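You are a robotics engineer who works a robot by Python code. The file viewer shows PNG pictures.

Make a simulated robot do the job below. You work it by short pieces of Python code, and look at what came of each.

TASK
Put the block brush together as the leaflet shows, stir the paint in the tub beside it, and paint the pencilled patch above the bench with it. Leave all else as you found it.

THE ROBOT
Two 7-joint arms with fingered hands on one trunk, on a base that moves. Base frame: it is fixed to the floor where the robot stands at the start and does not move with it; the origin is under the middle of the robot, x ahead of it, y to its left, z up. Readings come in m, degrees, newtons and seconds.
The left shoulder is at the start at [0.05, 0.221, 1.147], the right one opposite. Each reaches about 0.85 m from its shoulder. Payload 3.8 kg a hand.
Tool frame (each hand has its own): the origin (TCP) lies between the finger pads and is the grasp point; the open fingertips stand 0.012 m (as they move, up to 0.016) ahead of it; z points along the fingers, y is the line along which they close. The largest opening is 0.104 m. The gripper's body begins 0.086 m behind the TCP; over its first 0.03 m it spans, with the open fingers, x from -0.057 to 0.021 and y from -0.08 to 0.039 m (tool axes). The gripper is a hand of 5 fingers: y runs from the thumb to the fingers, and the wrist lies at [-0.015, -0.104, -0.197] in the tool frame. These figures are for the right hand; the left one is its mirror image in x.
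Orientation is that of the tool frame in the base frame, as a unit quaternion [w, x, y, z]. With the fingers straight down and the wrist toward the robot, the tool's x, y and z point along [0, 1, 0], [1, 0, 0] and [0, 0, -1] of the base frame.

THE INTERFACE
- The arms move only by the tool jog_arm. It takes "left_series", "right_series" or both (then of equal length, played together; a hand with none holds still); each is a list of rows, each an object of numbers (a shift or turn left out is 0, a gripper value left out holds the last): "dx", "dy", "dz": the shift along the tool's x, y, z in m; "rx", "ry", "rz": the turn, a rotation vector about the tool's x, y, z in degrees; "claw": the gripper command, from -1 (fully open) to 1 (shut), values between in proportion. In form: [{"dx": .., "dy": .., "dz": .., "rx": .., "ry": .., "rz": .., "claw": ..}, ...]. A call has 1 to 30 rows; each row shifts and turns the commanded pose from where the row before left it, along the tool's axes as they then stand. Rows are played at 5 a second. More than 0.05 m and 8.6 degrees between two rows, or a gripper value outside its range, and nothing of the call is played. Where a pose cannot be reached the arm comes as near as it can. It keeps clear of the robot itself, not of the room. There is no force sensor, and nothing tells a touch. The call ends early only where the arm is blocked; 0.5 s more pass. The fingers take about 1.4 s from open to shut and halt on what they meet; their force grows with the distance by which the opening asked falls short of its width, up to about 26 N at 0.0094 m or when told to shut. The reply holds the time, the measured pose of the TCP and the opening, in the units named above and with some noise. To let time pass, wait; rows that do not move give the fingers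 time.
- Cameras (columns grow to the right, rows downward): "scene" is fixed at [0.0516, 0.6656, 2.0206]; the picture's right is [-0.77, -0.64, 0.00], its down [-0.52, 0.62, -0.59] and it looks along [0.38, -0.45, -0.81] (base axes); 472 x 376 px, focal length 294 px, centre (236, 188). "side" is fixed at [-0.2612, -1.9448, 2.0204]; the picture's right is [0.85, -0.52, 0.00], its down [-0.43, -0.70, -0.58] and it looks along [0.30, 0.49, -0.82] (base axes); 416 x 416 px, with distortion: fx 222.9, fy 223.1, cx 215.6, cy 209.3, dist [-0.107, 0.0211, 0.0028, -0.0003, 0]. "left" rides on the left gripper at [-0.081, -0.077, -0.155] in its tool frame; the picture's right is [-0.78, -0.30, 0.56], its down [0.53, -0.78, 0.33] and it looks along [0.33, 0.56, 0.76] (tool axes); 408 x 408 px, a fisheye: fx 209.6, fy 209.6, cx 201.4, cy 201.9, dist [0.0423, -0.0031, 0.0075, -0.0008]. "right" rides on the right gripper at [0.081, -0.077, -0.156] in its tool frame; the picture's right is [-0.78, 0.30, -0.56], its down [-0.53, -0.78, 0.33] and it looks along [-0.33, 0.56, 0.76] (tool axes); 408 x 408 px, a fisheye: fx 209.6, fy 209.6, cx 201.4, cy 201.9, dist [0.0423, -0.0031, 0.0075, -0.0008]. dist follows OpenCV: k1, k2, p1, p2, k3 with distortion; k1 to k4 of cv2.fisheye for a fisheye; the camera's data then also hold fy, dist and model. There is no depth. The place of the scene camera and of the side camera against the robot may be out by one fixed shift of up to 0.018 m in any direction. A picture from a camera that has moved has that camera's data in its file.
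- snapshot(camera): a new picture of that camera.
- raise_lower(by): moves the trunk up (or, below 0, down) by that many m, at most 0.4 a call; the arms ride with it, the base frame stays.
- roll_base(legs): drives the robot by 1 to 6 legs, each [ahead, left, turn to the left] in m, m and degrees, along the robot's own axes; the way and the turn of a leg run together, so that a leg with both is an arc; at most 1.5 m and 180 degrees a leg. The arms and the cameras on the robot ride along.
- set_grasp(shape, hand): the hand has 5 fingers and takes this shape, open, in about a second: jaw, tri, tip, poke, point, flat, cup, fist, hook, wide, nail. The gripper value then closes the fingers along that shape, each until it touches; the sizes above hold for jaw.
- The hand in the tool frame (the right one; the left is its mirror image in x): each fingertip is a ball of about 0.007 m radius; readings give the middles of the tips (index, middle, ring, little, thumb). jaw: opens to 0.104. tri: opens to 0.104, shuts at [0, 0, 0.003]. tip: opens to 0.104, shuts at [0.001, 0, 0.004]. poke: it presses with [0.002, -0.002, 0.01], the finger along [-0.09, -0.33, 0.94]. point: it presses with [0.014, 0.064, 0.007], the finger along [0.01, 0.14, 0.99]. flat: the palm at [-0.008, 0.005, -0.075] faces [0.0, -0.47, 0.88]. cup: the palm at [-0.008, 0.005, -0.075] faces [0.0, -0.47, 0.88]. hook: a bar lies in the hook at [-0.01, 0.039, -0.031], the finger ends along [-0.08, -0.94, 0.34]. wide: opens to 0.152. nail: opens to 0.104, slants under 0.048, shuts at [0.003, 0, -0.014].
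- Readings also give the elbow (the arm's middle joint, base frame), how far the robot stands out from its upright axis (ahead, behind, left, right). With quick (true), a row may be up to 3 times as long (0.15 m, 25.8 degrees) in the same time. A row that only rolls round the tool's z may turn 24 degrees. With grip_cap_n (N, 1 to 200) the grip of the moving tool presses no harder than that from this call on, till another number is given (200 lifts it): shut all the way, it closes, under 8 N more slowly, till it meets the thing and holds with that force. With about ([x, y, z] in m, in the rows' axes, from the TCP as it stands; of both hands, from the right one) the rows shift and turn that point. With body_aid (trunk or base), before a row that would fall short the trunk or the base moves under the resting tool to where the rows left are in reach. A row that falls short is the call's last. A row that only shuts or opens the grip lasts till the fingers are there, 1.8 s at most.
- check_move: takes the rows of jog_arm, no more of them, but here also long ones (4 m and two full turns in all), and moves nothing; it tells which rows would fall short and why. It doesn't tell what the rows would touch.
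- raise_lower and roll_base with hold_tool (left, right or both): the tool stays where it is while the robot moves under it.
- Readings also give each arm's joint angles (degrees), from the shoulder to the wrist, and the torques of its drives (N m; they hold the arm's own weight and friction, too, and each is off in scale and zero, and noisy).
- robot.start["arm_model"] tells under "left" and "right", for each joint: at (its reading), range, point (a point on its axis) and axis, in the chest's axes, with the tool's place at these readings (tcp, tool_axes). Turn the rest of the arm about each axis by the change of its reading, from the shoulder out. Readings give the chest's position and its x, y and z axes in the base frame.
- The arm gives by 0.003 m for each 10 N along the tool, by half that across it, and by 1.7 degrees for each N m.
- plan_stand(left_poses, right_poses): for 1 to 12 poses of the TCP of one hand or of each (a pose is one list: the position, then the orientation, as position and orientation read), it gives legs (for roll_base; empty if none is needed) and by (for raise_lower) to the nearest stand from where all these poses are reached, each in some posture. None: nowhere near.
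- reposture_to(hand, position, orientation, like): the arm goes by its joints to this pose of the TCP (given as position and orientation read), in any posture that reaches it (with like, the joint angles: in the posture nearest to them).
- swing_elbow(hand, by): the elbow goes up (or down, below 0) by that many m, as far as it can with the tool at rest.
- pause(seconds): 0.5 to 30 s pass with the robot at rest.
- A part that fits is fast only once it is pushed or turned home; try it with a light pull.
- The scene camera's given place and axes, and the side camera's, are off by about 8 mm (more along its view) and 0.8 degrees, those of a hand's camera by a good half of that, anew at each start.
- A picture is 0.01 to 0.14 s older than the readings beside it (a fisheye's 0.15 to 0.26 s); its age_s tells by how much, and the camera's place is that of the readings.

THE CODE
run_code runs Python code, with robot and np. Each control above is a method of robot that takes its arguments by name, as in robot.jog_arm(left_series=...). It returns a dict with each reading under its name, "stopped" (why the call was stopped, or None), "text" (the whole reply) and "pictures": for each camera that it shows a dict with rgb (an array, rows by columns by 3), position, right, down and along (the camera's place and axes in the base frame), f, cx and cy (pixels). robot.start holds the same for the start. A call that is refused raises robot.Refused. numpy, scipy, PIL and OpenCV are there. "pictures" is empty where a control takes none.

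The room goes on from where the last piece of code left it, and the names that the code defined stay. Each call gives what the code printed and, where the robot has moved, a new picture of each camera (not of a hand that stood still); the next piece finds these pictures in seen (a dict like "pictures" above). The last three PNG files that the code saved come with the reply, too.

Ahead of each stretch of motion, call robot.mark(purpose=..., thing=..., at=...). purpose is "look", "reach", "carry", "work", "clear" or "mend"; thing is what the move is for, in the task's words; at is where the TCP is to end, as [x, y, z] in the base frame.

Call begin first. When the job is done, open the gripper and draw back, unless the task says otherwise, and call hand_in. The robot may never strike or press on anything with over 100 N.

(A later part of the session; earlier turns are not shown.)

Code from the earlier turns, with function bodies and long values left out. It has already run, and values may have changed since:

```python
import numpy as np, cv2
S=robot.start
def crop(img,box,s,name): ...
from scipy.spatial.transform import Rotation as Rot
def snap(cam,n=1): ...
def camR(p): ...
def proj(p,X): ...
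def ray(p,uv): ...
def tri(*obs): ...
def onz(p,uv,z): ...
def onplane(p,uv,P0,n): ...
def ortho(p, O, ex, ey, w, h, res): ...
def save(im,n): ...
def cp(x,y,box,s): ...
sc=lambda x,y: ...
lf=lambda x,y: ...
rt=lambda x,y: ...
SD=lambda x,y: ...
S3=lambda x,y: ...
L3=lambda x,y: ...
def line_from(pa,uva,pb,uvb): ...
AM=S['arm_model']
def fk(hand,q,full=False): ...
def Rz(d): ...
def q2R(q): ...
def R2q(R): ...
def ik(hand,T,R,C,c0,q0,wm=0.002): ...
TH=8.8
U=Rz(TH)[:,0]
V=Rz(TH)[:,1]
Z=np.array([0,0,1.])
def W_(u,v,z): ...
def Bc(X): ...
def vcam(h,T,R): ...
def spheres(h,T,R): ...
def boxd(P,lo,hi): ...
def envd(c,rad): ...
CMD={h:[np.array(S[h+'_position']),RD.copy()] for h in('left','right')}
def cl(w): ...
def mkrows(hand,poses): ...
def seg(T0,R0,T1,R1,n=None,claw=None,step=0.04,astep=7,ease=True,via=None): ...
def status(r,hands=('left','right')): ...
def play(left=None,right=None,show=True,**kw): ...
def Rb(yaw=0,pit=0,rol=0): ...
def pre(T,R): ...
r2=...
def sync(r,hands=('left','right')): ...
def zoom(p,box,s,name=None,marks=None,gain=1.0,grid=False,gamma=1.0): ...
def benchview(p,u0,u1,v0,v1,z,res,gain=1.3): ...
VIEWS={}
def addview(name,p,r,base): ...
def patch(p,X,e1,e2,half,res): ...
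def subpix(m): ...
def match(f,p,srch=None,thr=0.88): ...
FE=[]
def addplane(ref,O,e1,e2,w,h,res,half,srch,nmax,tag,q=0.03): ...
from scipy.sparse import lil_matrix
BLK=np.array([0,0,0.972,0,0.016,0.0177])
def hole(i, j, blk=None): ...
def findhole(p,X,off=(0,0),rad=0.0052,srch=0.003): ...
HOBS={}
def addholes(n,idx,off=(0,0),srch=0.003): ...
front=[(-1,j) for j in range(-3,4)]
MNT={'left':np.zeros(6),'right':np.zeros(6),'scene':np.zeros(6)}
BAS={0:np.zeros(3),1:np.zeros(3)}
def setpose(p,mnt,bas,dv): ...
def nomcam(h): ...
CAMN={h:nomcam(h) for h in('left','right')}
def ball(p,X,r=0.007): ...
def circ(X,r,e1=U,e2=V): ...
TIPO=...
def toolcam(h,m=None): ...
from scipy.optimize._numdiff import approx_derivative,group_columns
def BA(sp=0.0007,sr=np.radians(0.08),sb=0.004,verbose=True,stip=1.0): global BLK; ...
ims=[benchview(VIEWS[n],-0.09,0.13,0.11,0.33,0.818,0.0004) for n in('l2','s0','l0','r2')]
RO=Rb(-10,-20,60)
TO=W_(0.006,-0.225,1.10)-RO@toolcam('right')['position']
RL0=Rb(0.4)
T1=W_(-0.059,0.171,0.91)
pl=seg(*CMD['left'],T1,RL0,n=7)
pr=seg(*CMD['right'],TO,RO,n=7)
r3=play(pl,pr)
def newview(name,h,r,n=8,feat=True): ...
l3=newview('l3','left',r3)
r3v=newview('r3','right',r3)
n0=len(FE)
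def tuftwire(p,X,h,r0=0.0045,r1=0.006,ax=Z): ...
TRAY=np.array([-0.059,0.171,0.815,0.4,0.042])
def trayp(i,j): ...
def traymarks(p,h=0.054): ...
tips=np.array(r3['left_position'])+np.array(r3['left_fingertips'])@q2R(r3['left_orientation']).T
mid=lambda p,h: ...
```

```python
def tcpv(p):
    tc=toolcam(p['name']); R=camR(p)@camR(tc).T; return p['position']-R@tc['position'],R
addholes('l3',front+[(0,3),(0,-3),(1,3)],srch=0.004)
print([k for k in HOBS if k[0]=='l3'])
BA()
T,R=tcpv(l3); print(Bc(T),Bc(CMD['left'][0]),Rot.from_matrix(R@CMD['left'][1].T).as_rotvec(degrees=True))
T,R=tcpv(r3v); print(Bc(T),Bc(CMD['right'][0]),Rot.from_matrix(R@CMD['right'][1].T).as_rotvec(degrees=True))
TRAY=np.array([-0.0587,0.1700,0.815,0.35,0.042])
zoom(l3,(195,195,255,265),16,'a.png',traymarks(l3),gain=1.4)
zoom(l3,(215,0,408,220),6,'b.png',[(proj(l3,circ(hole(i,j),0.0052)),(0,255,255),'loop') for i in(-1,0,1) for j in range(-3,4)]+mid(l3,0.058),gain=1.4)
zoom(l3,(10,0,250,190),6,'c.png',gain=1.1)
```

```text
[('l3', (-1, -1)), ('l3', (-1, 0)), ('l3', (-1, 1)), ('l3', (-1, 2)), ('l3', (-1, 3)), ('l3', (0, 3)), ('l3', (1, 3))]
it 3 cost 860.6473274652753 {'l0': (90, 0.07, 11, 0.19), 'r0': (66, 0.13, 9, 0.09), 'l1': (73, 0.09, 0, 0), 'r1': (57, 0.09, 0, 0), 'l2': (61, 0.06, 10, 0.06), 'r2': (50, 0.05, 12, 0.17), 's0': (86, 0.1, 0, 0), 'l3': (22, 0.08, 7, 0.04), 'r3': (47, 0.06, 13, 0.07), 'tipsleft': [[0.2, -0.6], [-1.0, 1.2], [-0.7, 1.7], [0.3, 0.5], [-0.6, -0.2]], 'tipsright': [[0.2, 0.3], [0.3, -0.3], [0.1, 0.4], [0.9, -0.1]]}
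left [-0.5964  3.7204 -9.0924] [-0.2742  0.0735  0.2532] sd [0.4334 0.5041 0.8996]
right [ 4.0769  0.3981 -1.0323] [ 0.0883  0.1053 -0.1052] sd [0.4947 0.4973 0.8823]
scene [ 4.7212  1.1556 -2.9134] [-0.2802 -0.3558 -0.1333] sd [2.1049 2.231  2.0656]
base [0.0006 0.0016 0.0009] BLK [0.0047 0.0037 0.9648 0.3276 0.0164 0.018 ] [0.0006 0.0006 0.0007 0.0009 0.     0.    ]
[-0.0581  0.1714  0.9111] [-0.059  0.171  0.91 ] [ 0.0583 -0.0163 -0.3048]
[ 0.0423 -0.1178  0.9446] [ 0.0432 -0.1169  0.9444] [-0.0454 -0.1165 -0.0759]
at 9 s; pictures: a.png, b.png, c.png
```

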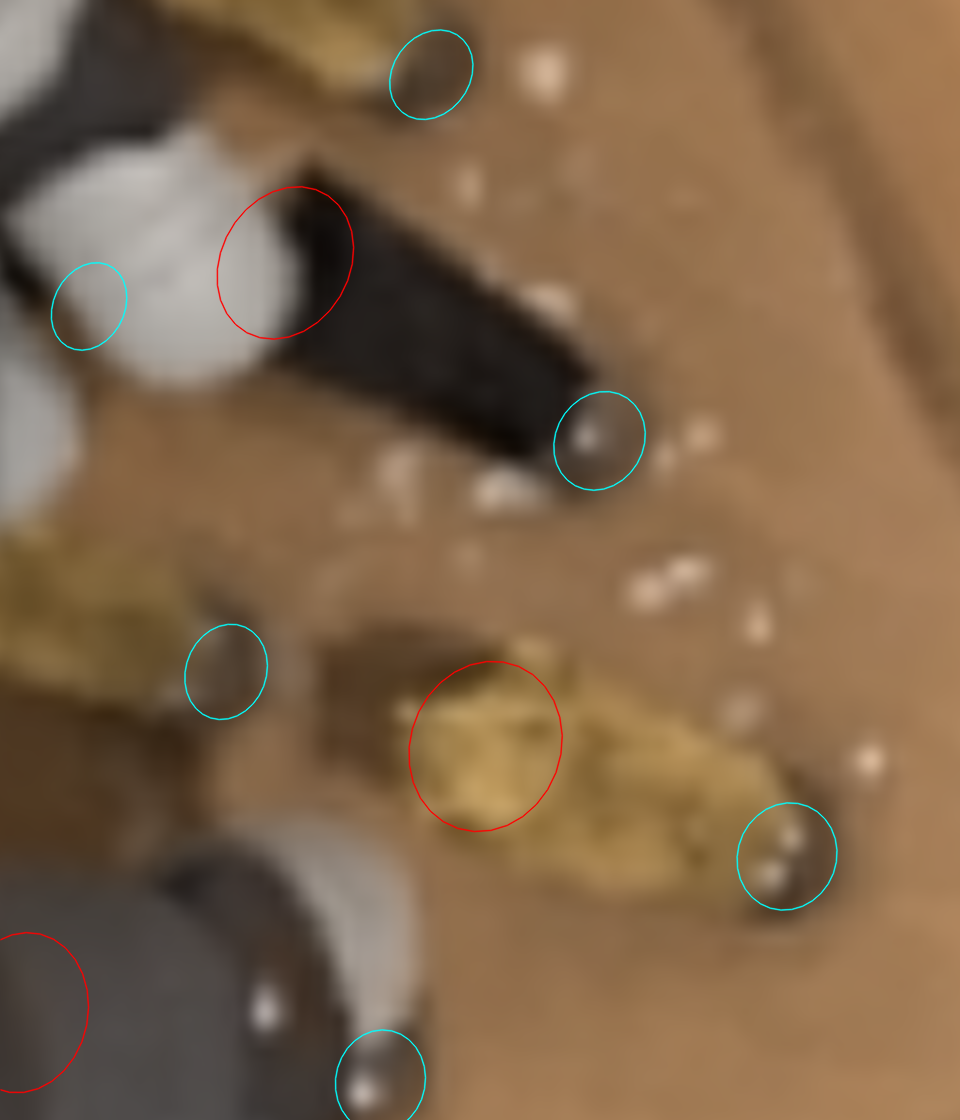

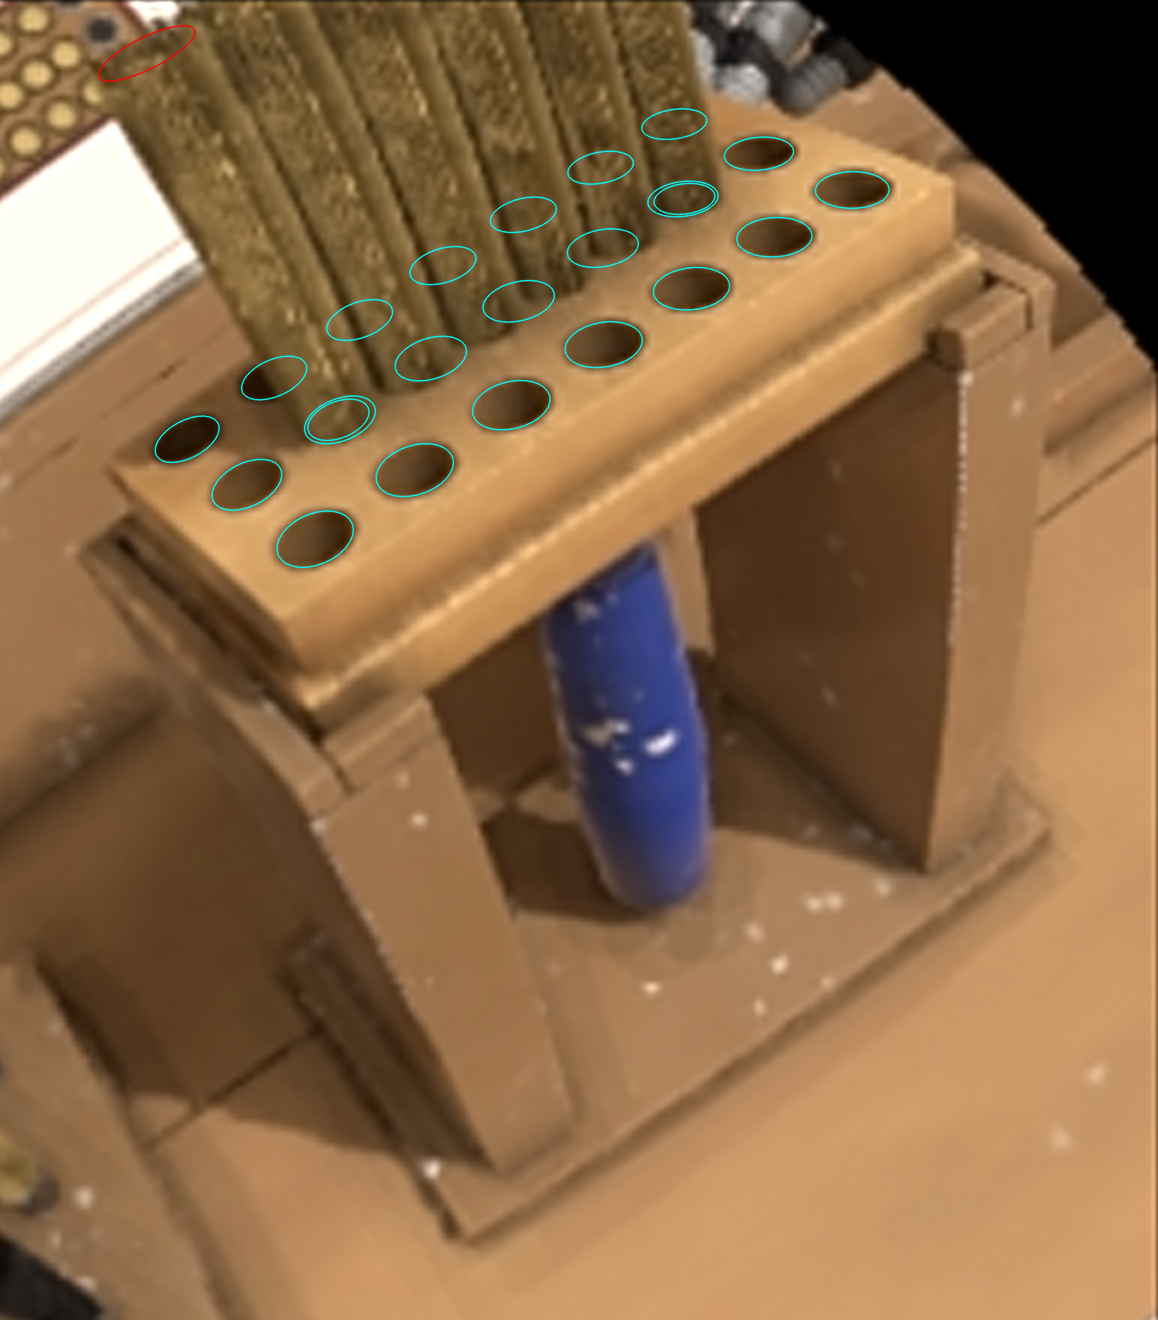

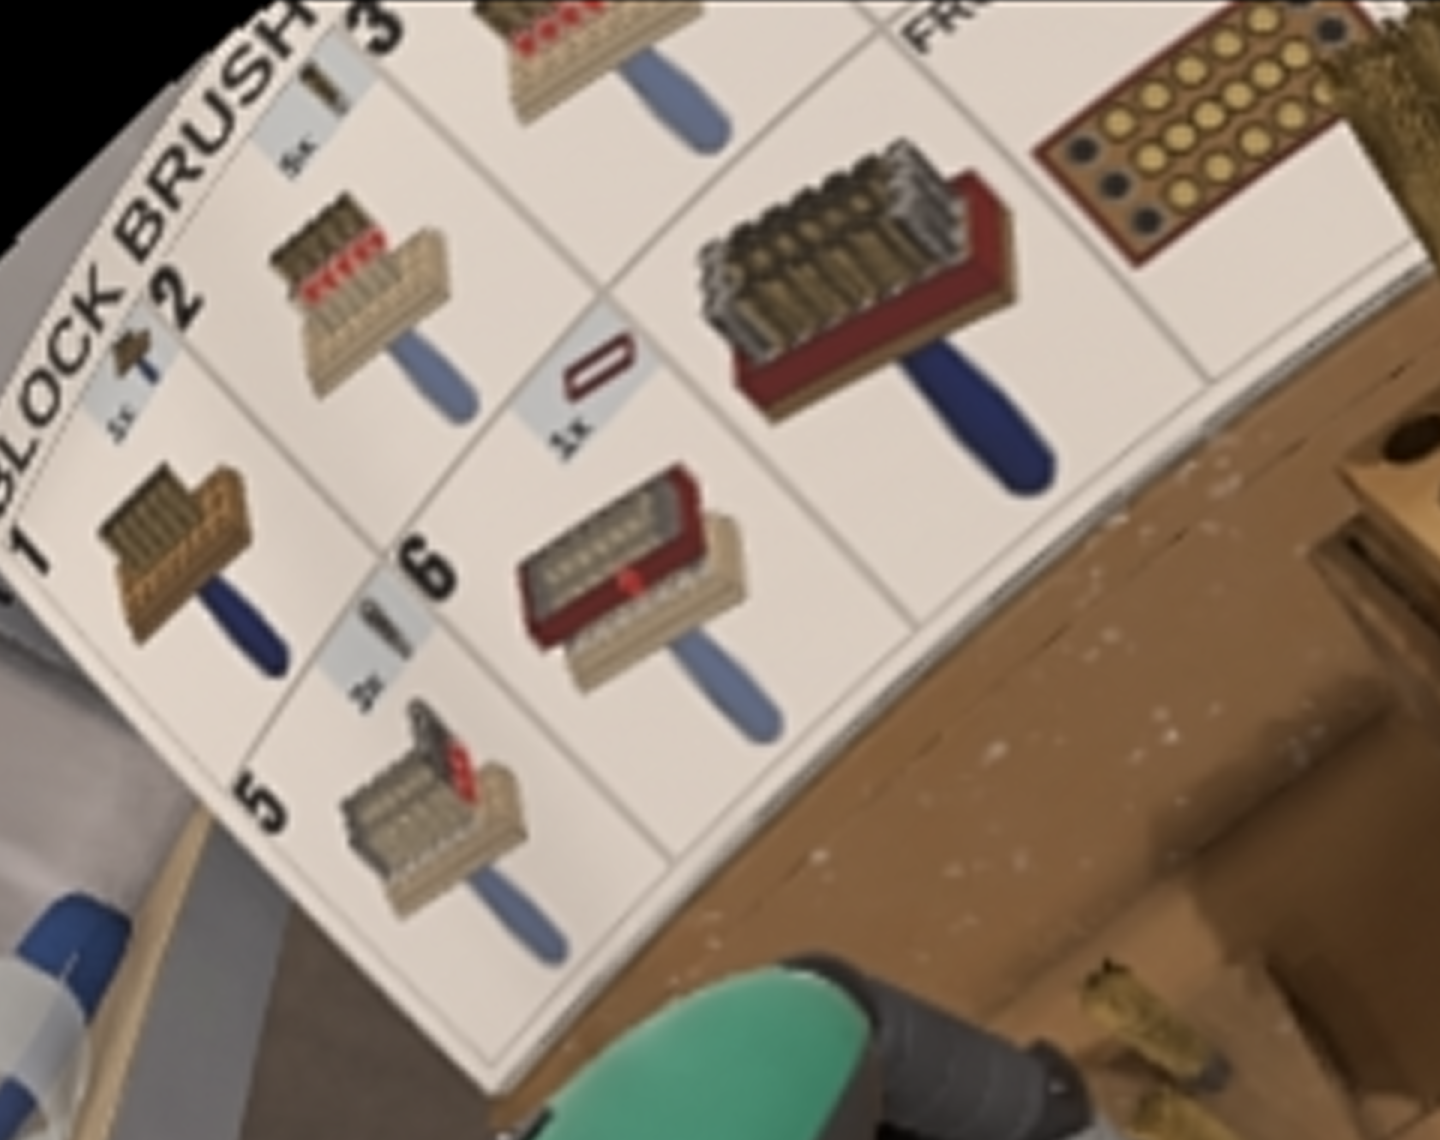

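```python
OFF=np.array([0.0009,0.0004,0.0011])
Tg=W_(*(np.array([-0.0607,0.170,0.8685])-OFF))
robot.mark(purpose='reach',thing='first light tuft in the tray',at=Tg.tolist())
pl=seg(*CMD['left'],Tg,RL0,n=3); pl.append([Tg,RL0,1.0])
r4=play(pl,grip_cap_n=8); print(r4['left_fingertips'])
l4=newview('l4','left',r4); rv=snap('right',8)
def rview(n=8):
    p=snap('right',n); q=dict(RREF); q['rgb']=p['rgb']; q['fl']=p['fl']; q['gray']=p['fl'].mean(2).astype(np.float32); return q
RREF=r3v
rv=rview()
def tipsw(r,h='left'): return np.array(r[h+'_position'])+np.array(r[h+'_fingertips'])@q2R(r[h+'_orientation']).T
im1=zoom(l4,(170,190,260,280),8,None,tuftwire(l4,trayp(0,0),0.054),gain=1.4)
im2=zoom(rv,(40,230,130,320),8,None,tuftwire(rv,trayp(0,0),0.054)+[(ball(rv,t),(255,0,255),'loop') for t in tipsw(r4)[[0,1,4]]],gain=1.4)
save(np.hstack([im1,im2]),'a.png')
```

```text
t 11.1 stopped None chest [0.0783, 0.3339, 1.1546] base [0.0692, 0.3319, 9.0]
left B [-0.0609  0.1695  0.8689] err mm [ 0.7 -0.1  1.5] deg [ 0.09 -0.07 -0.44] w 0.0057 q [-54.4, 141.7, 44.7, 117.3, 53.1, -51.1, 95.6]
[[-0.0089, 0.0111, 0.0036], [0.0092, 0.0091, 0.0033], [0.025, -0.007, -0.0568], [0.0378, -0.0085, -0.0621], [0.0002, -0.0129, 0.0023]]
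at 11 s; pictures: scene, left, side, a.png
```

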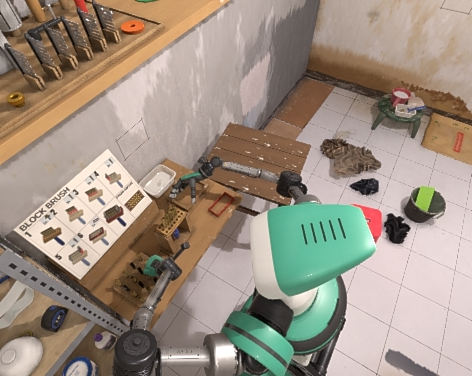

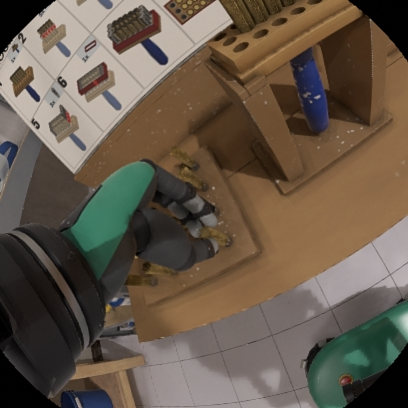

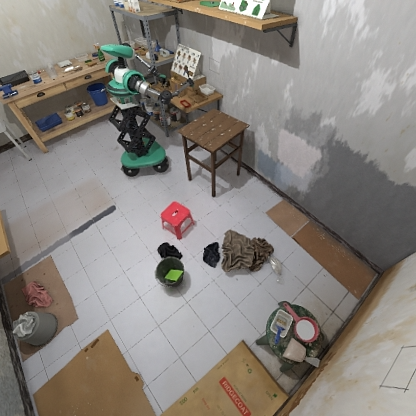

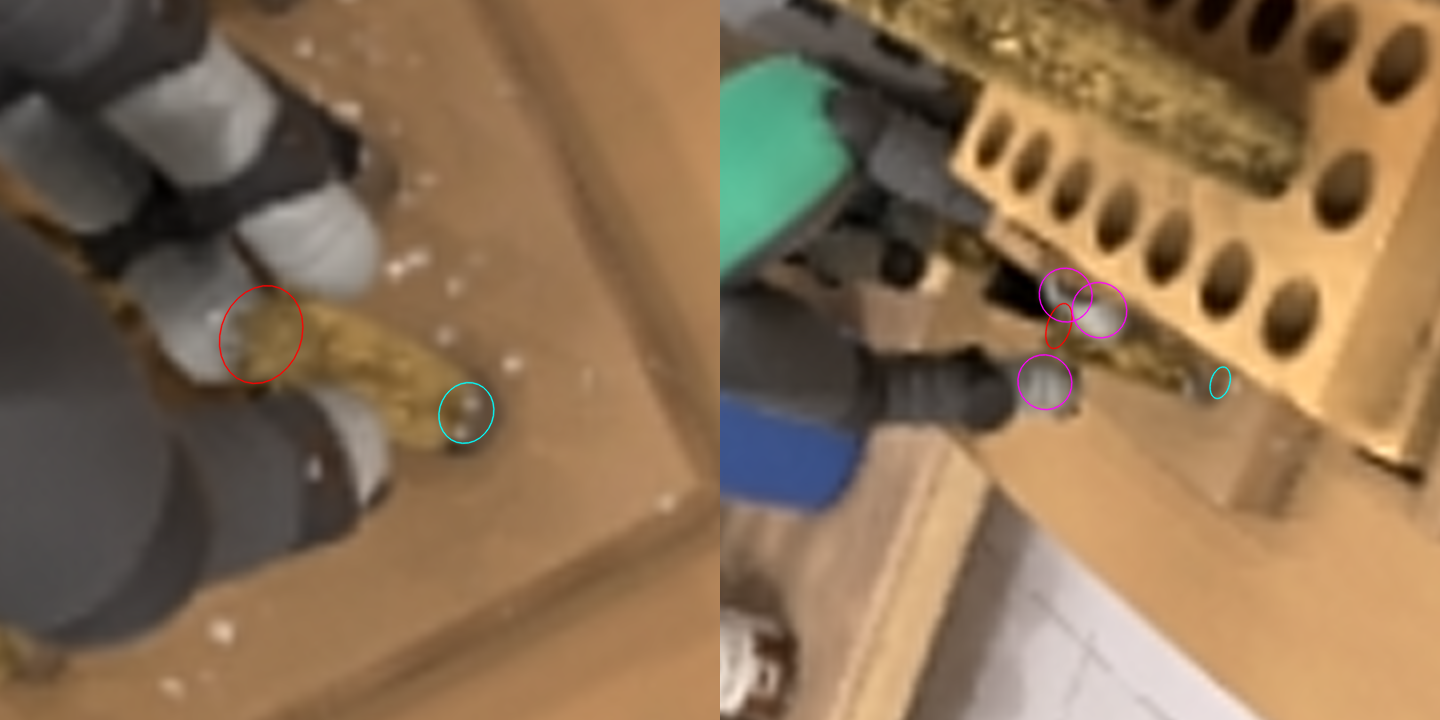

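```python
def hB(i,j): return Bc(hole(i,j))
def carry(Tend,n=None,Rend=None,zv=1.075):
    T0,R0=CMD['left']; b0=Bc(T0); be=Bc(Tend); Rend=R0 if Rend is None else Rend
    P=[[T0+Z*0.008,R0,None],[T0+Z*0.026,R0,None]]
    P+=seg(P[-1][0],R0,Tend,Rend,n=n,via=[W_(b0[0],b0[1],1.03),W_(be[0],max(0.5*b0[1]+0.06,0.13),zv)],step=0.04)
    return P
h=hB(1,2); Th=W_(h[0]-0.001-OFF[0],h[1]-OFF[1],1.05)
pl=carry(Th); print(np.array([Bc(p[0]) for p in pl]))
robot.mark(purpose='carry',thing='light tuft to the back row of the block',at=Th.tolist())
r5=play(pl); print(r5['left_fingertips'])
l5=newview('l5','left',r5); rv=rview()
im1=zoom(l5,(160,160,290,300),8,'a.png',[(proj(l5,circ(hole(i,j),0.0052)),(0,255,255),'loop') for i in(-1,0,1) for j in range(-3,4)],gain=1.4)
im2=zoom(rv,(0,160,140,300),9,'b.png',[(ball(rv,t),(255,0,255),'loop') for t in tipsw(r5)[[0,1,4]]],gain=1.4)
```

```text
[[-0.0616  0.1696  0.8754]
 [-0.0616  0.1696  0.8934]
 [-0.0606  0.1693  0.9188]
 [-0.056   0.1675  0.9517]
 [-0.0454  0.1622  0.9882]
 [-0.0276  0.1499  1.0228]
 [-0.0055  0.1263  1.0474]
 [ 0.0115  0.0934  1.0563]
 [ 0.0191  0.0612  1.0547]
 [ 0.0207  0.0363  1.05  ]]
t 13.7 stopped None chest [0.078, 0.334, 1.1544] base [0.069, 0.3319, 9.0]
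left B [0.0024 0.1065 1.0542] err mm [-18.2  70.2   4.2] deg [ 0.    0.   -0.28] w 0.0058 q [-66.9, 146.6, 88.6, 96.7, 70.0, -79.0, 65.5]
[[-0.0089, 0.0111, 0.0036], [0.0082, 0.0085, 0.0033], [0.0258, -0.0054, -0.066], [0.0371, -0.0058, -0.0709], [-0.0001, -0.0101, 0.0031]]
at 14 s; pictures: scene, left, side, a.png, b.png
```

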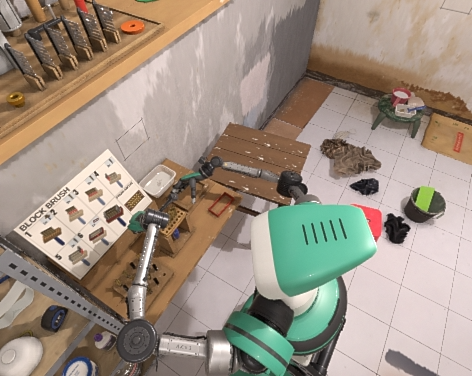

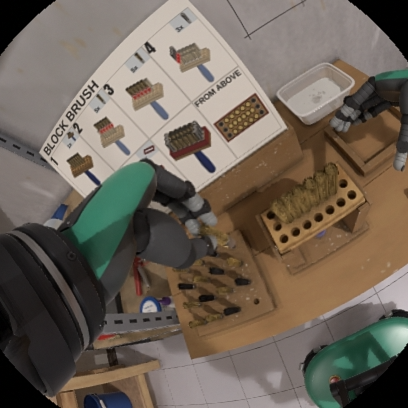

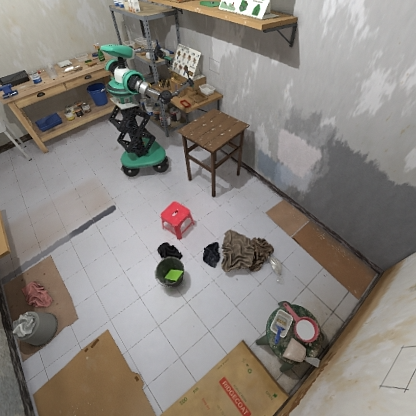

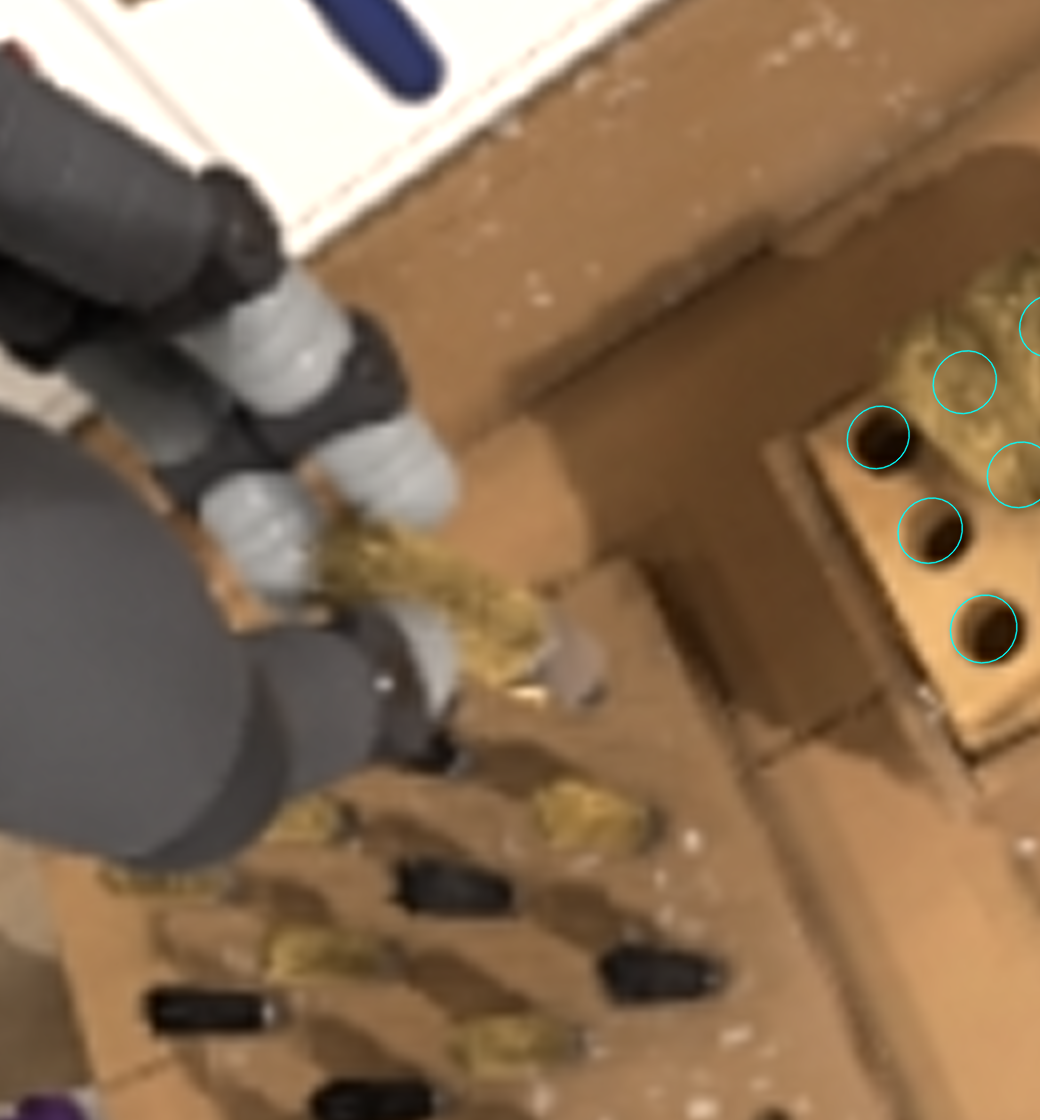

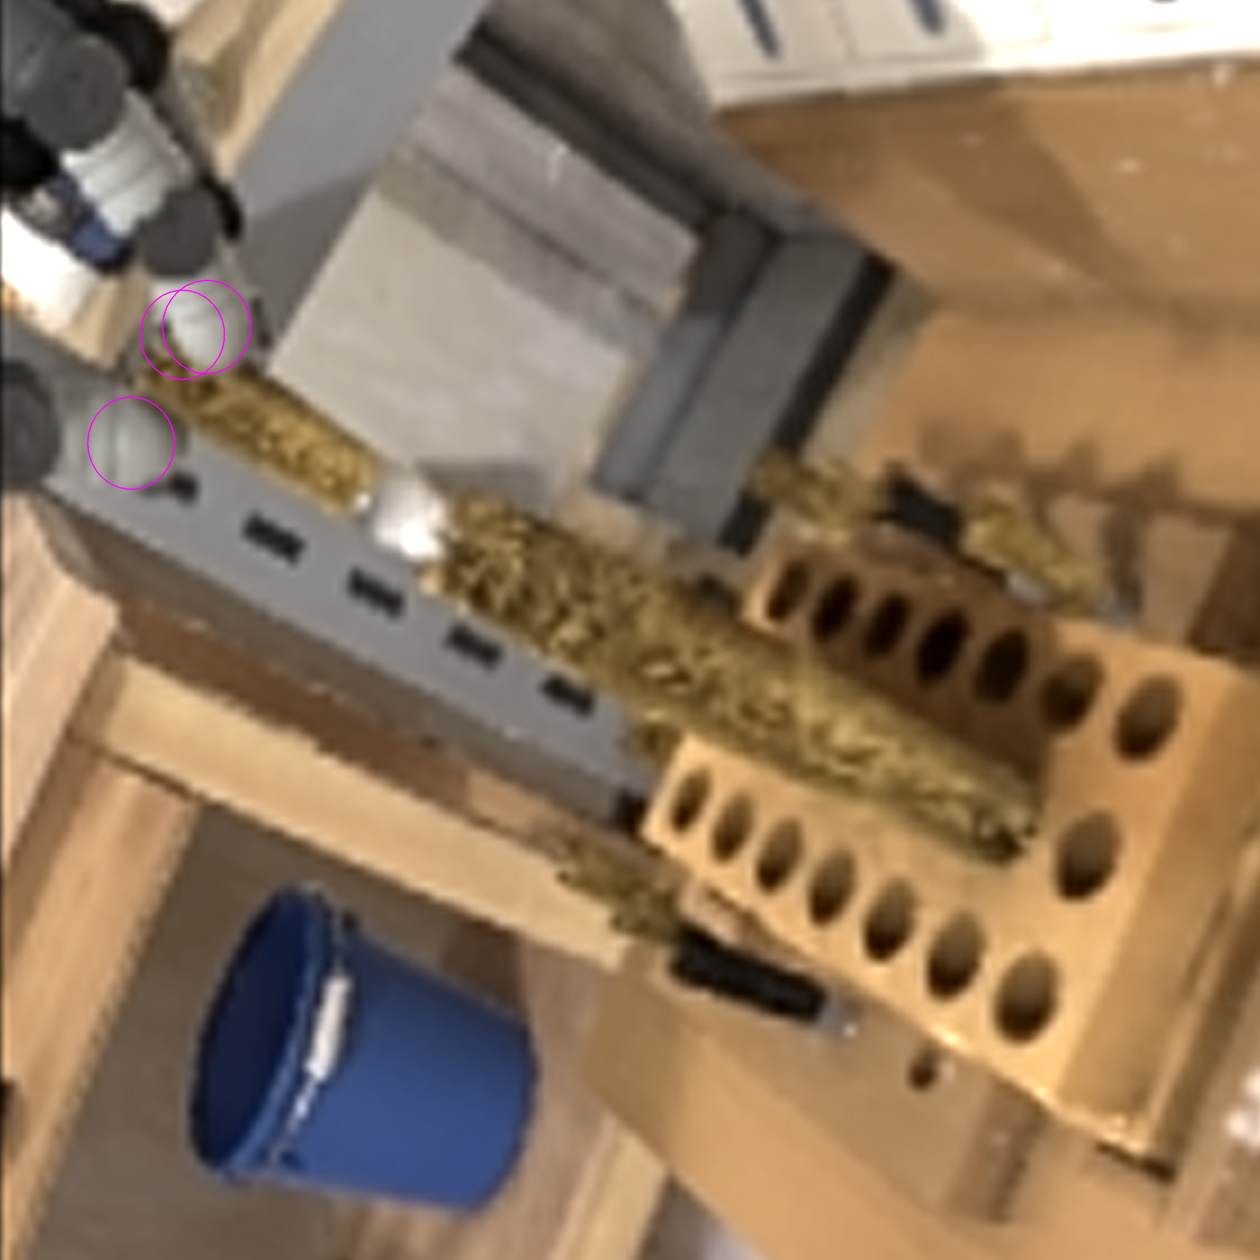

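```python
print(r5['text'])
C=np.array(r5['chest axes']).T; c0=np.array(r5['chest position'])
def manifold(hand,T,R,q0,C,c0,sgn,n=40,step=6):
    q=np.array(q0,float); out=[]; prev=None
    Tc=C.T@(T-c0); Rc=C.T@R
    for k in range(n):
        for it in range(6):
            t,r,pts,ax=fk(hand,q,True); J=np.vstack([np.cross(ax,t-pts).T,ax.T])
            e=np.r_[Tc-t,Rot.from_matrix(Rc@r.T).as_rotvec()]; q=q+np.degrees(np.linalg.pinv(J)@e)
        nv=np.linalg.svd(J)[2][-1]
        if prev is None: nv*=sgn*np.sign(nv[0])
        elif nv@prev<0: nv=-nv
        prev=nv; rng=np.array(AM[hand]['range'])
        out.append((q.copy(),C@pts[3]+c0,np.min(np.minimum(q-rng[:,0],rng[:,1]-q)))); q=q+nv*step
    return out
for q,e,m in manifold('left',np.array(r5['left_position']),RL0,r5['left_joint angles'],C,c0,1,n=26,step=12): print(np.round(q),np.round(e,3),round(m))
```

```text
time_s: 13.7
left_position: [0.6261, 0.4826, 1.0542]
left_orientation: [0.0, 0.65, 0.76, 0.0]
left_gripper_width: 0.0058
left_shape: tri
left_fingertips: [[-0.0089, 0.0111, 0.0036], [0.0082, 0.0085, 0.0033], [0.0258, -0.0054, -0.066], [0.0371, -0.0058, -0.0709], [-0.0001, -0.0101, 0.0031]]
left_joint angles: [-66.9, 146.6, 88.6, 96.7, 70.0, -79.0, 65.5]
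left_joint torques: [16.16, 0.02, 6.02, -1.14, -0.75, 0.35, 0.02]
left_elbow: [0.3091, 0.7299, 1.2155]
left hand out of reach, approached as far as the arm can: row 8 (row 8: joint 1, 2 at its end (1 is at the shoulder); short by 0.016 m and 0.0 degrees)
right_position: [0.6999, 0.2662, 0.9462]
right_orientation: [-0.453, 0.549, 0.658, 0.247]
right_gripper_width: 0.1035
right_shape: jaw
right_fingertips: [[0.0062, 0.0583, 0.0025], [-0.0111, 0.0593, 0.0034], [-0.0273, 0.0596, 0.0002], [-0.0435, 0.0562, -0.0189], [0.0005, -0.0587, 0.0016]]
right_joint angles: [57.3, 46.9, -44.0, 75.6, -70.4, 54.6, -157.9]
right_joint torques: [18.72, 4.66, 7.36, 5.61, 0.36, -0.75, -0.09]
right_elbow: [0.3544, -0.0474, 1.0258]
left joints allow a turn about the tool's z of: [80.0, 0.0]
trunk travel left (down, up): [-0.225, 0.231]
robot x, y, heading: [0.069, 0.3319, 9.0]
stands out: [0.696, 0.375, 0.422, 0.494]
chest position: [0.078, 0.334, 1.1544]
chest axes: [[0.9784, 0.1526, -0.1395], [-0.1541, 0.9881, -0.0001], [0.1378, 0.0216, 0.9902]]
[-67. 147.  88.  97.  70. -79.  66.] [0.31  0.732 1.216] -1
[-61. 147.  81.  97.  74. -75.  68.] [0.304 0.729 1.24 ] 0
[-54. 148.  73.  97.  79. -70.  69.] [0.298 0.723 1.264] -1
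[-48. 150.  66.  97.  83. -65.  70.] [0.29  0.713 1.287] -3
[-43. 153.  58.  97.  88. -60.  70.] [0.283 0.701 1.31 ] -6
[-37. 156.  52.  97.  94. -54.  70.] [0.275 0.685 1.331] -9
[-32. 160.  45.  97.  99. -49.  69.] [0.267 0.667 1.35 ] -13
[-28. 165.  39.  97. 106. -44.  68.] [0.26  0.646 1.366] -18
[-25. 169.  34.  97. 113. -39.  65.] [0.253 0.623 1.379] -22
[-22. 174.  29.  97. 121. -35.  61.] [0.247 0.601 1.389] -27
[-20. 178.  25.  97. 129. -31.  57.] [0.241 0.58  1.395] -31
[-18. 182.  22.  97. 138. -28.  51.] [0.237 0.56  1.399] -35
[-17. 186.  19.  97. 146. -26.  45.] [0.234 0.542 1.401] -39
[-16. 189.  16.  97. 155. -25.  39.] [0.231 0.526 1.401] -42
[-15. 192.  14.  97. 164. -24.  32.] [0.228 0.511 1.4  ] -45
[-14. 195.  12.  97. 174. -23.  25.] [0.226 0.497 1.398] -48
[-13. 198.   9.  97. 183. -23.  18.] [0.224 0.483 1.395] -51
[-13. 201.   7.  97. 192. -23.  11.] [0.223 0.47  1.391] -54
[-13. 204.   5.  97. 201. -24.   5.] [0.221 0.456 1.387] -57
[-12. 208.   2.  97. 210. -25.  -2.] [0.22  0.441 1.381] -61
[-12. 211.  -0.  97. 219. -27.  -8.] [0.219 0.426 1.373] -64
[-13. 216.  -4.  97. 227. -30. -14.] [0.219 0.41  1.362] -69
[-13. 220.  -8.  97. 236. -33. -19.] [0.219 0.392 1.349] -73
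[-14. 225. -13.  97. 243. -37. -23.] [0.22  0.375 1.333] -79
[-16. 230. -18.  97. 251. -41. -26.] [0.221 0.359 1.314] -87
[-20. 235. -25.  97. 257. -46. -28.] [0.223 0.345 1.294] -93
at 14 s; pictures: none, as the robot has not moved
```

```python
def ikn(hand,T,R,q0,C,c0,it=30,push=0.0):
    q=np.array(q0,float); Tc=C.T@(T-c0); Rc=C.T@R; rng=np.array(AM[hand]['range']); mid=rng.mean(1); half=(rng[:,1]-rng[:,0])/2
    for k in range(it):
        t,r,pts,ax=fk(hand,q,True); J=np.vstack([np.cross(ax,t-pts).T,0.3*ax.T])
        e=np.r_[Tc-t,0.3*Rot.from_matrix(Rc@r.T).as_rotvec()]; Jp=J.T@np.linalg.inv(J@J.T+1e-5*np.eye(6))
        dq=np.degrees(Jp@e)
        if push and k<it-4:
            g=-((q-mid)/half)**7*push; dq=dq+(np.eye(7)-Jp@J)@np.clip(g,-15,15)
        q=q+dq*min(1,25/(np.abs(dq).max()+1e-9))
        if np.abs(dq).max()<0.01: break
    q=(q-mid+180)%360-180+mid
    return q,np.linalg.norm(e),np.min(half-np.abs(q-mid))
rs=np.random.RandomState(0)
def allsol(hand,T,R,C,c0,n=30):
    rng=np.array(AM[hand]['range']); sols=[]
    for k in range(n):
        q,e,m=ikn(hand,T,R,rs.uniform(rng[:,0],rng[:,1]),C,c0,it=45,push=30)
        if e<1e-3 and m>-1 and not any(np.abs(q-s_[0]).max()<25 for s_ in sols): sols.append((q,m,C@fk(hand,q,True)[2][3]+c0))
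    return sorted(sols,key=lambda a:-a[1])
for b in [(0.0024,0.1065,1.054),(0.022,-0.045,1.04),(-0.06,0.17,0.868),(0.067,0.296,0.868),(-0.06,0.296,0.95)]:
    print(b)
    for q,m,e in allsol('left',W_(*b),RL0,C,c0): print('   ',np.round(q),round(m),np.round(e,2))
print()
for q,e,m in manifold('left',np.array(r5['left_position']),RL0,r5['left_joint angles'],C,c0,-1,n=16,step=12): print(np.round(q),np.round(e,3),round(m))
```

```text
(0.0024, 0.1065, 1.054)
    [ 117.   33.  -96.   97. -108.   76. -113.] 39 [0.31 0.73 1.23]
    [110.  33. -88.  97.  68. -81.  65.] 34 [0.31 0.73 1.21]
    [  62.   -1.  -23.   97.    6. -113.   25.] 2 [0.33 0.58 1.  ]
    [ -58.  147.   78.   97. -104.   73. -112.] 0 [0.3  0.73 1.25]
(0.022, -0.045, 1.04)
    [ 115.    4.  -98.   72. -106.   75. -109.] 27 [0.36 0.59 1.23]
    [ 118.    4. -101.   72.   77.  -73.   72.] 27 [0.36 0.59 1.24]
    [ 95.   2. -70.  72.  46. -92.  62.] 23 [0.37 0.59 1.14]
    [  79.   -7.  -48.   72.   21. -100.   49.] 15 [0.37 0.54 1.08]
    [ 143.  -11. -139.   72.  120.  -47.   67.] 8 [0.31 0.52 1.33]
(-0.06, 0.17, 0.868)
    [  96.   50. -103.  117. -135.   67. -100.] 27 [0.26 0.79 1.14]
    [ 59.  46. -61. 117.  33. -82.  62.] 27 [0.23 0.78 1.02]
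    [ 102.   49. -109.  117.   47.  -65.   82.] 27 [0.26 0.79 1.15]
    [ 33.  26. -31. 117.  15. -93.  38.] 22 [0.2  0.69 0.92]
    [ 21.  -5. -11. 117.  -9. -94.   8.] 18 [0.18 0.54 0.87]
    [  42.   36.  -42.  117. -156.   89. -131.] 8 [0.21 0.74 0.96]
    [-53. 143.  43. 117.  53. -50.  97.] 4 [0.28 0.75 1.25]
(0.067, 0.296, 0.868)
    [ 70.  48. -64.  86.  49. -62.  38.] 53 [0.24 0.79 1.06]
    [ 95.  51. -99.  86.  61. -50.  48.] 48 [0.26 0.8  1.13]
    [  96.   51. -101.   86. -118.   49. -131.] 41 [0.26 0.79 1.14]
    [ 46.  27. -21.  86.  26. -78.  17.] 37 [0.25 0.71 0.96]
    [  51.   36.  -33.   86. -146.   74. -155.] 17 [0.24 0.74 0.98]
    [-57. 141.  38.  86.  78. -31.  59.] 6 [0.28 0.76 1.23]
    [ -65.  136.   50.   86. -108.   38. -124.] 1 [0.27 0.78 1.2 ]
(-0.06, 0.296, 0.95)
    [  39.   51.  -20.  120. -137.   90. -144.] 24 [0.17 0.79 1.  ]
    [ 88.  72. -80. 120.  59. -68.  53.] 24 [0.16 0.84 1.13]
    [ 57.  66. -44. 120.  53. -78.  47.] 24 [0.16 0.83 1.07]
    [-32. 119.  33. 120.  69. -48.  65.] 24 [0.16 0.82 1.25]
    [ -26.  125.   25.  120. -109.   42. -112.] 22 [0.17 0.81 1.28]
    [  32.   14.    2.  120.   14. -106.    6.] 9 [0.21 0.65 0.9 ]

[-67. 147.  88.  97.  70. -79.  66.] [0.31  0.732 1.216] -1
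[-73. 147.  96.  97.  65. -84.  64.] [0.316 0.732 1.191] -7
[-80. 148. 104.  97.  61. -88.  62.] [0.321 0.729 1.167] -14
[-86. 149. 111.  97.  56. -92.  59.] [0.326 0.723 1.142] -20
[-92. 152. 118.  97.  50. -96.  56.] [0.33  0.714 1.118] -26
[ -97.  155.  125.   97.   45. -100.   53.] [0.333 0.702 1.095] -31
[-102.  158.  132.   97.   39. -103.   49.] [0.336 0.686 1.073] -36
[-106.  162.  138.   97.   33. -106.   45.] [0.337 0.668 1.052] -40
[-110.  167.  144.   97.   26. -109.   40.] [0.338 0.647 1.034] -44
[-113.  172.  149.   97.   19. -111.   34.] [0.337 0.625 1.019] -47
[-116.  177.  154.   97.   11. -112.   29.] [0.336 0.6   1.006] -50
[-119.  182.  158.   97.    4. -113.   23.] [0.334 0.574 0.997] -53
[-121.  188.  163.   97.   -4. -113.   18.] [0.33  0.548 0.991] -55
[-122.  194.  167.   97.  -11. -112.   12.] [0.326 0.52  0.989] -56
[-123.  199.  171.   97.  -18. -111.    6.] [0.321 0.493 0.99 ] -57
[-124.  205.  176.   97.  -26. -109.    1.] [0.315 0.466 0.995] -58
at 14 s; pictures: none, as the robot has not moved
```

```python
def rackd(c,rad):
    b=Bc(c); return (boxd(b,np.array([-0.035,0.375,0]),np.array([0.4,1.3,1.7]))-rad).min()
print(Bc(np.array([[0.56,0.771,0],[0.60,0.781,1.4]])))
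def jpath(hand,qa,qb,n=13,pr=True):
    out=[]
    for t in np.linspace(0,1,n):
        q=(1-t)*np.array(qa)+t*np.array(qb); T,R,pts,ax=fk(hand,q,True); T=C@T+c0; R=C@R; c,rad=spheres(hand,T,R)
        out.append(np.r_[Bc(T),np.degrees(Rot.from_matrix(R@RL0.T).magnitude()),envd(c,rad),rackd(c,rad)])
    out=np.array(out)
    if pr: print(np.round(out,3))
    return out
qc=np.array(r5['left_joint angles'])
jpath('left',qc,[110,33,-88,97,68,-81,65])
for bs in [(-0.1,0.17,1.08),(-0.15,0.2,1.08),(-0.12,0.25,1.08),(-0.18,0.25,1.08)]:
    qa,e,m=ikn('left',W_(*bs),RL0,[-30,130,40,120,80,-55,70],C,c0,push=0); print(bs,np.round(qa),m)
    for be,q0 in [((0.0,0.1,1.08),[100,33,-80,100,60,-85,65]),((-0.1,0.17,1.08),[90,50,-70,125,60,-85,65]),(bs,[70,70,-50,125,70,-85,65])]:
        qb,e,m=ikn('left',W_(*be),RL0,q0,C,c0); o=jpath('left',qa,qb,pr=False)
        a=np.array(bs); d=np.array(be)-a; tt=np.clip((o[:,:3]-a)@d/(d@d+1e-12),0,1); dev=np.linalg.norm(o[:,:3]-a-tt[:,None]*d,axis=1)
        print('   ->',be,np.round(qb),round(m),'dev',round(dev.max(),3),'mid',np.round(o[6],3),'minz',round(o[:,2].min(),3),'env',round(o[:,4].min(),3),'rack',round(o[:,5].min(),3))
```

```text
[[-0.0188  0.4016  0.    ]
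 [ 0.0223  0.4054  1.4   ]]
[[ 0.003  0.106  1.056  0.346  0.038  0.21 ]
 [ 0.031  0.241  1.098 15.793  0.121  0.076]
 [ 0.023  0.373  1.136 29.666  0.153 -0.04 ]
 [-0.012  0.485  1.151 40.964  0.227 -0.04 ]
 [-0.053  0.563  1.132 49.337  0.269 -0.033]
 [-0.081  0.597  1.087 54.495  0.226 -0.004]
 [-0.082  0.584  1.034 56.245  0.161 -0.002]
 [-0.06   0.529  0.991 54.52   0.11  -0.027]
 [-0.026  0.442  0.973 49.388  0.087 -0.04 ]
 [ 0.002  0.34   0.981 41.039  0.088 -0.042]
 [ 0.013  0.239  1.004 29.763  0.079  0.035]
 [ 0.009  0.156  1.03  15.917  0.07   0.129]
 [-0.     0.102  1.053  0.825  0.031  0.214]]
(-0.1, 0.17, 1.08) [-23. 136.  50. 122.  91. -62.  73.] 10.771927767538074
   -> (0.0, 0.1, 1.08) [105.  31. -77.  95.  64. -89.  62.] 26 dev 0.284 mid [-0.057  0.434  1.061 46.264  0.179 -0.035] minz 1.034 env 0.049 rack -0.04
   -> (-0.1, 0.17, 1.08) [ 98.  50. -66. 122.  67. -97.  66.] 18 dev 0.24 mid [-0.111  0.401  1.082 35.62   0.21   0.01 ] minz 1.059 env 0.096 rack -0.008
   -> (-0.1, 0.17, 1.08) [  85.   45.  -53.  122.   60. -105.   62.] 10 dev 0.245 mid [-0.113  0.41   1.076 34.024  0.208  0.012] minz 1.05 env 0.096 rack -0.009
(-0.15, 0.2, 1.08) [-15. 126.  47. 133.  91. -66.  73.] 10.624349980173093
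   -> (0.0, 0.1, 1.08) [105.  31. -77.  95.  64. -89.  62.] 26 dev 0.202 mid [-0.063  0.371  1.067 41.093  0.182 -0.035] minz 1.049 env 0.049 rack -0.035
   -> (-0.1, 0.17, 1.08) [ 98.  50. -66. 122.  67. -97.  66.] 18 dev 0.162 mid [-0.124  0.351  1.079 30.16   0.207  0.018] minz 1.066 env 0.096 rack 0.008
   -> (-0.15, 0.2, 1.08) [  84.   56.  -49.  133.   68. -105.   65.] 10 dev 0.148 mid [-0.152  0.345  1.08  24.721  0.213  0.044] minz 1.067 env 0.134 rack 0.038
(-0.12, 0.25, 1.08) [-14. 119.  41. 128.  89. -65.  62.] 15.578353610940354
   -> (0.0, 0.1, 1.08) [105.  31. -77.  95.  64. -89.  62.] 26 dev 0.155 mid [-0.056  0.366  1.043 37.727  0.161 -0.035] minz 1.035 env 0.049 rack -0.039
   -> (-0.1, 0.17, 1.08) [ 98.  50. -66. 122.  67. -97.  66.] 18 dev 0.119 mid [-0.115  0.351  1.062 27.03   0.188  0.006] minz 1.055 env 0.096 rack -0.001
   -> (-0.12, 0.25, 1.08) [ 82.  63. -47. 128.  69. -98.  55.] 16 dev 0.121 mid [-0.133  0.368  1.075 18.84   0.211  0.022] minz 1.066 env 0.172 rack 0.013
(-0.18, 0.25, 1.08) [ -5. 110.  39. 140.  89. -72.  64.] 4.159406632925908
   -> (0.0, 0.1, 1.08) [105.  31. -77.  95.  64. -89.  62.] 26 dev 0.12 mid [-0.072  0.309  1.063 33.999  0.182 -0.012] minz 1.056 env 0.049 rack -0.018
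   -> (-0.1, 0.17, 1.08) [ 98.  50. -66. 122.  67. -97.  66.] 18 dev 0.078 mid [-0.135  0.306  1.071 23.01   0.199  0.03 ] minz 1.067 env 0.096 rack 0.03
   -> (-0.18, 0.25, 1.08) [ 81.  71. -43. 140.  76. -98.  61.] 4 dev 0.062 mid [-0.183  0.311  1.079 12.322  0.215  0.073] minz 1.075 env 0.19 rack 0.073
at 14 s; pictures: none, as the robot has not moved
```

```python
sync(r5,['left'])
Tb=W_(-0.185,0.21,1.07)
pl=seg(*CMD['left'],Tb,RL0,n=7)
print(robot.check_move(left_series=mkrows('left',pl))['text'])
robot.mark(purpose='mend',thing='left arm posture at its joint limit, tuft in hand',at=Tb.tolist())
r6=play(pl)
C=np.array(r6['chest axes']).T; c0=np.array(r6['chest position']); qa=np.array(r6['left_joint angles'])
for be,q0 in [((-0.1,0.14,1.07),[100,45,-80,120,70,-85,65]),((-0.12,0.15,1.07),[100,45,-80,120,70,-85,65]),((-0.08,0.10,1.07),[100,45,-80,120,70,-85,65]),((-0.15,0.17,1.07),[100,45,-80,120,70,-85,65])]:
    qb,e,m=ikn('left',W_(*be),RL0,q0,C,c0); o=jpath('left',qa,qb,pr=False)
    a=Bc(Tb); d=np.array(be)-a; tt=np.clip((o[:,:3]-a)@d/(d@d+1e-12),0,1); dev=np.linalg.norm(o[:,:3]-a-tt[:,None]*d,axis=1)
    print('   ->',be,np.round(qb),round(m),'dev',round(dev.max(),3),'mid',np.round(o[6],3),'minz',round(o[:,2].min(),3),'env',round(o[:,4].min(),3),'rack',round(o[:,5].min(),3))
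```

```text
every row is in reach
left fingertips at the last pose, as now bent (base frame): [[0.439, 0.548, 1.065], [0.434, 0.565, 1.065], [0.417, 0.579, 1.135], [0.414, 0.591, 1.14], [0.416, 0.554, 1.066]]
t 15.5 stopped None chest [0.0798, 0.3342, 1.1509] base [0.0692, 0.3319, 9.0]
left B [-0.1848  0.2095  1.0688] err mm [ 0.2 -0.5 -1.2] deg [-0.16 -0.01  0.13] w 0.0057 q [-38.4, 111.9, 74.0, 141.0, 83.4, -82.0, 73.4]
   -> (-0.1, 0.14, 1.07) [107.  47. -77. 121.  69. -93.  72.] 22 dev 0.133 mid [-0.135  0.321  1.06  32.102  0.184  0.029] minz 1.057 env 0.064 rack 0.028
   -> (-0.12, 0.15, 1.07) [107.  50. -76. 126.  71. -94.  73.] 18 dev 0.125 mid [-0.146  0.316  1.062 30.231  0.187  0.039] minz 1.059 env 0.077 rack 0.039
   -> (-0.08, 0.1, 1.07) [107.  38. -78. 114.  67. -93.  74.] 22 dev 0.144 mid [-0.119  0.322  1.054 37.212  0.172  0.014] minz 1.051 env 0.034 rack 0.014
   -> (-0.15, 0.17, 1.07) [107.  56. -74. 133.  73. -95.  74.] 11 dev 0.114 mid [-0.162  0.311  1.066 26.879  0.194  0.056] minz 1.063 env 0.105 rack 0.056
at 15 s; pictures: scene, left, side
```

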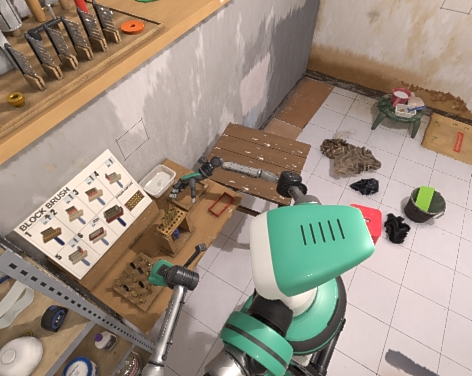

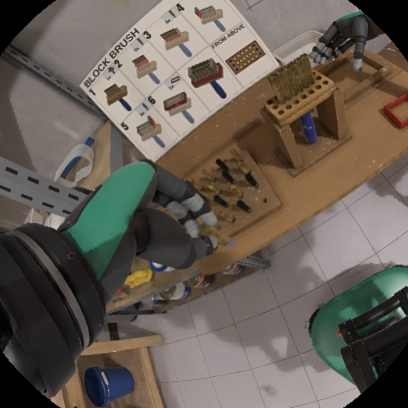

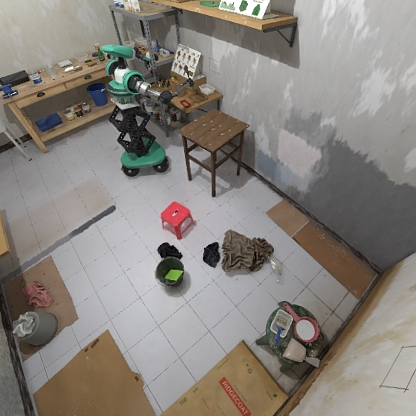

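```python
l6=newview('l6','left',r6)
Te=W_(-0.15,0.17,1.07); qb,e,m=ikn('left',Te,RL0,[100,52,-68,133,70,-98,70],C,c0); print(qb,m); print(jpath('left',qa,qb,pr=False)[:,4:].min(0))
robot.mark(purpose='mend',thing='left arm posture at its joint limit, tuft in hand',at=Te.tolist())
try:
    r7=robot.reposture_to(hand='left',position=Te.tolist(),orientation=R2q(RL0),like=[float(x) for x in qb]); print(r7['text'])
except robot.Refused as e: print('refused',e)
```

```text
[ 99.8578  54.655  -66.8149 132.8917  70.9335 -98.5511  72.9895] 11.108298673470927
[0.1053 0.055 ]
refused it found no way there; nothing moved
at 15 s; pictures: scene, side
```

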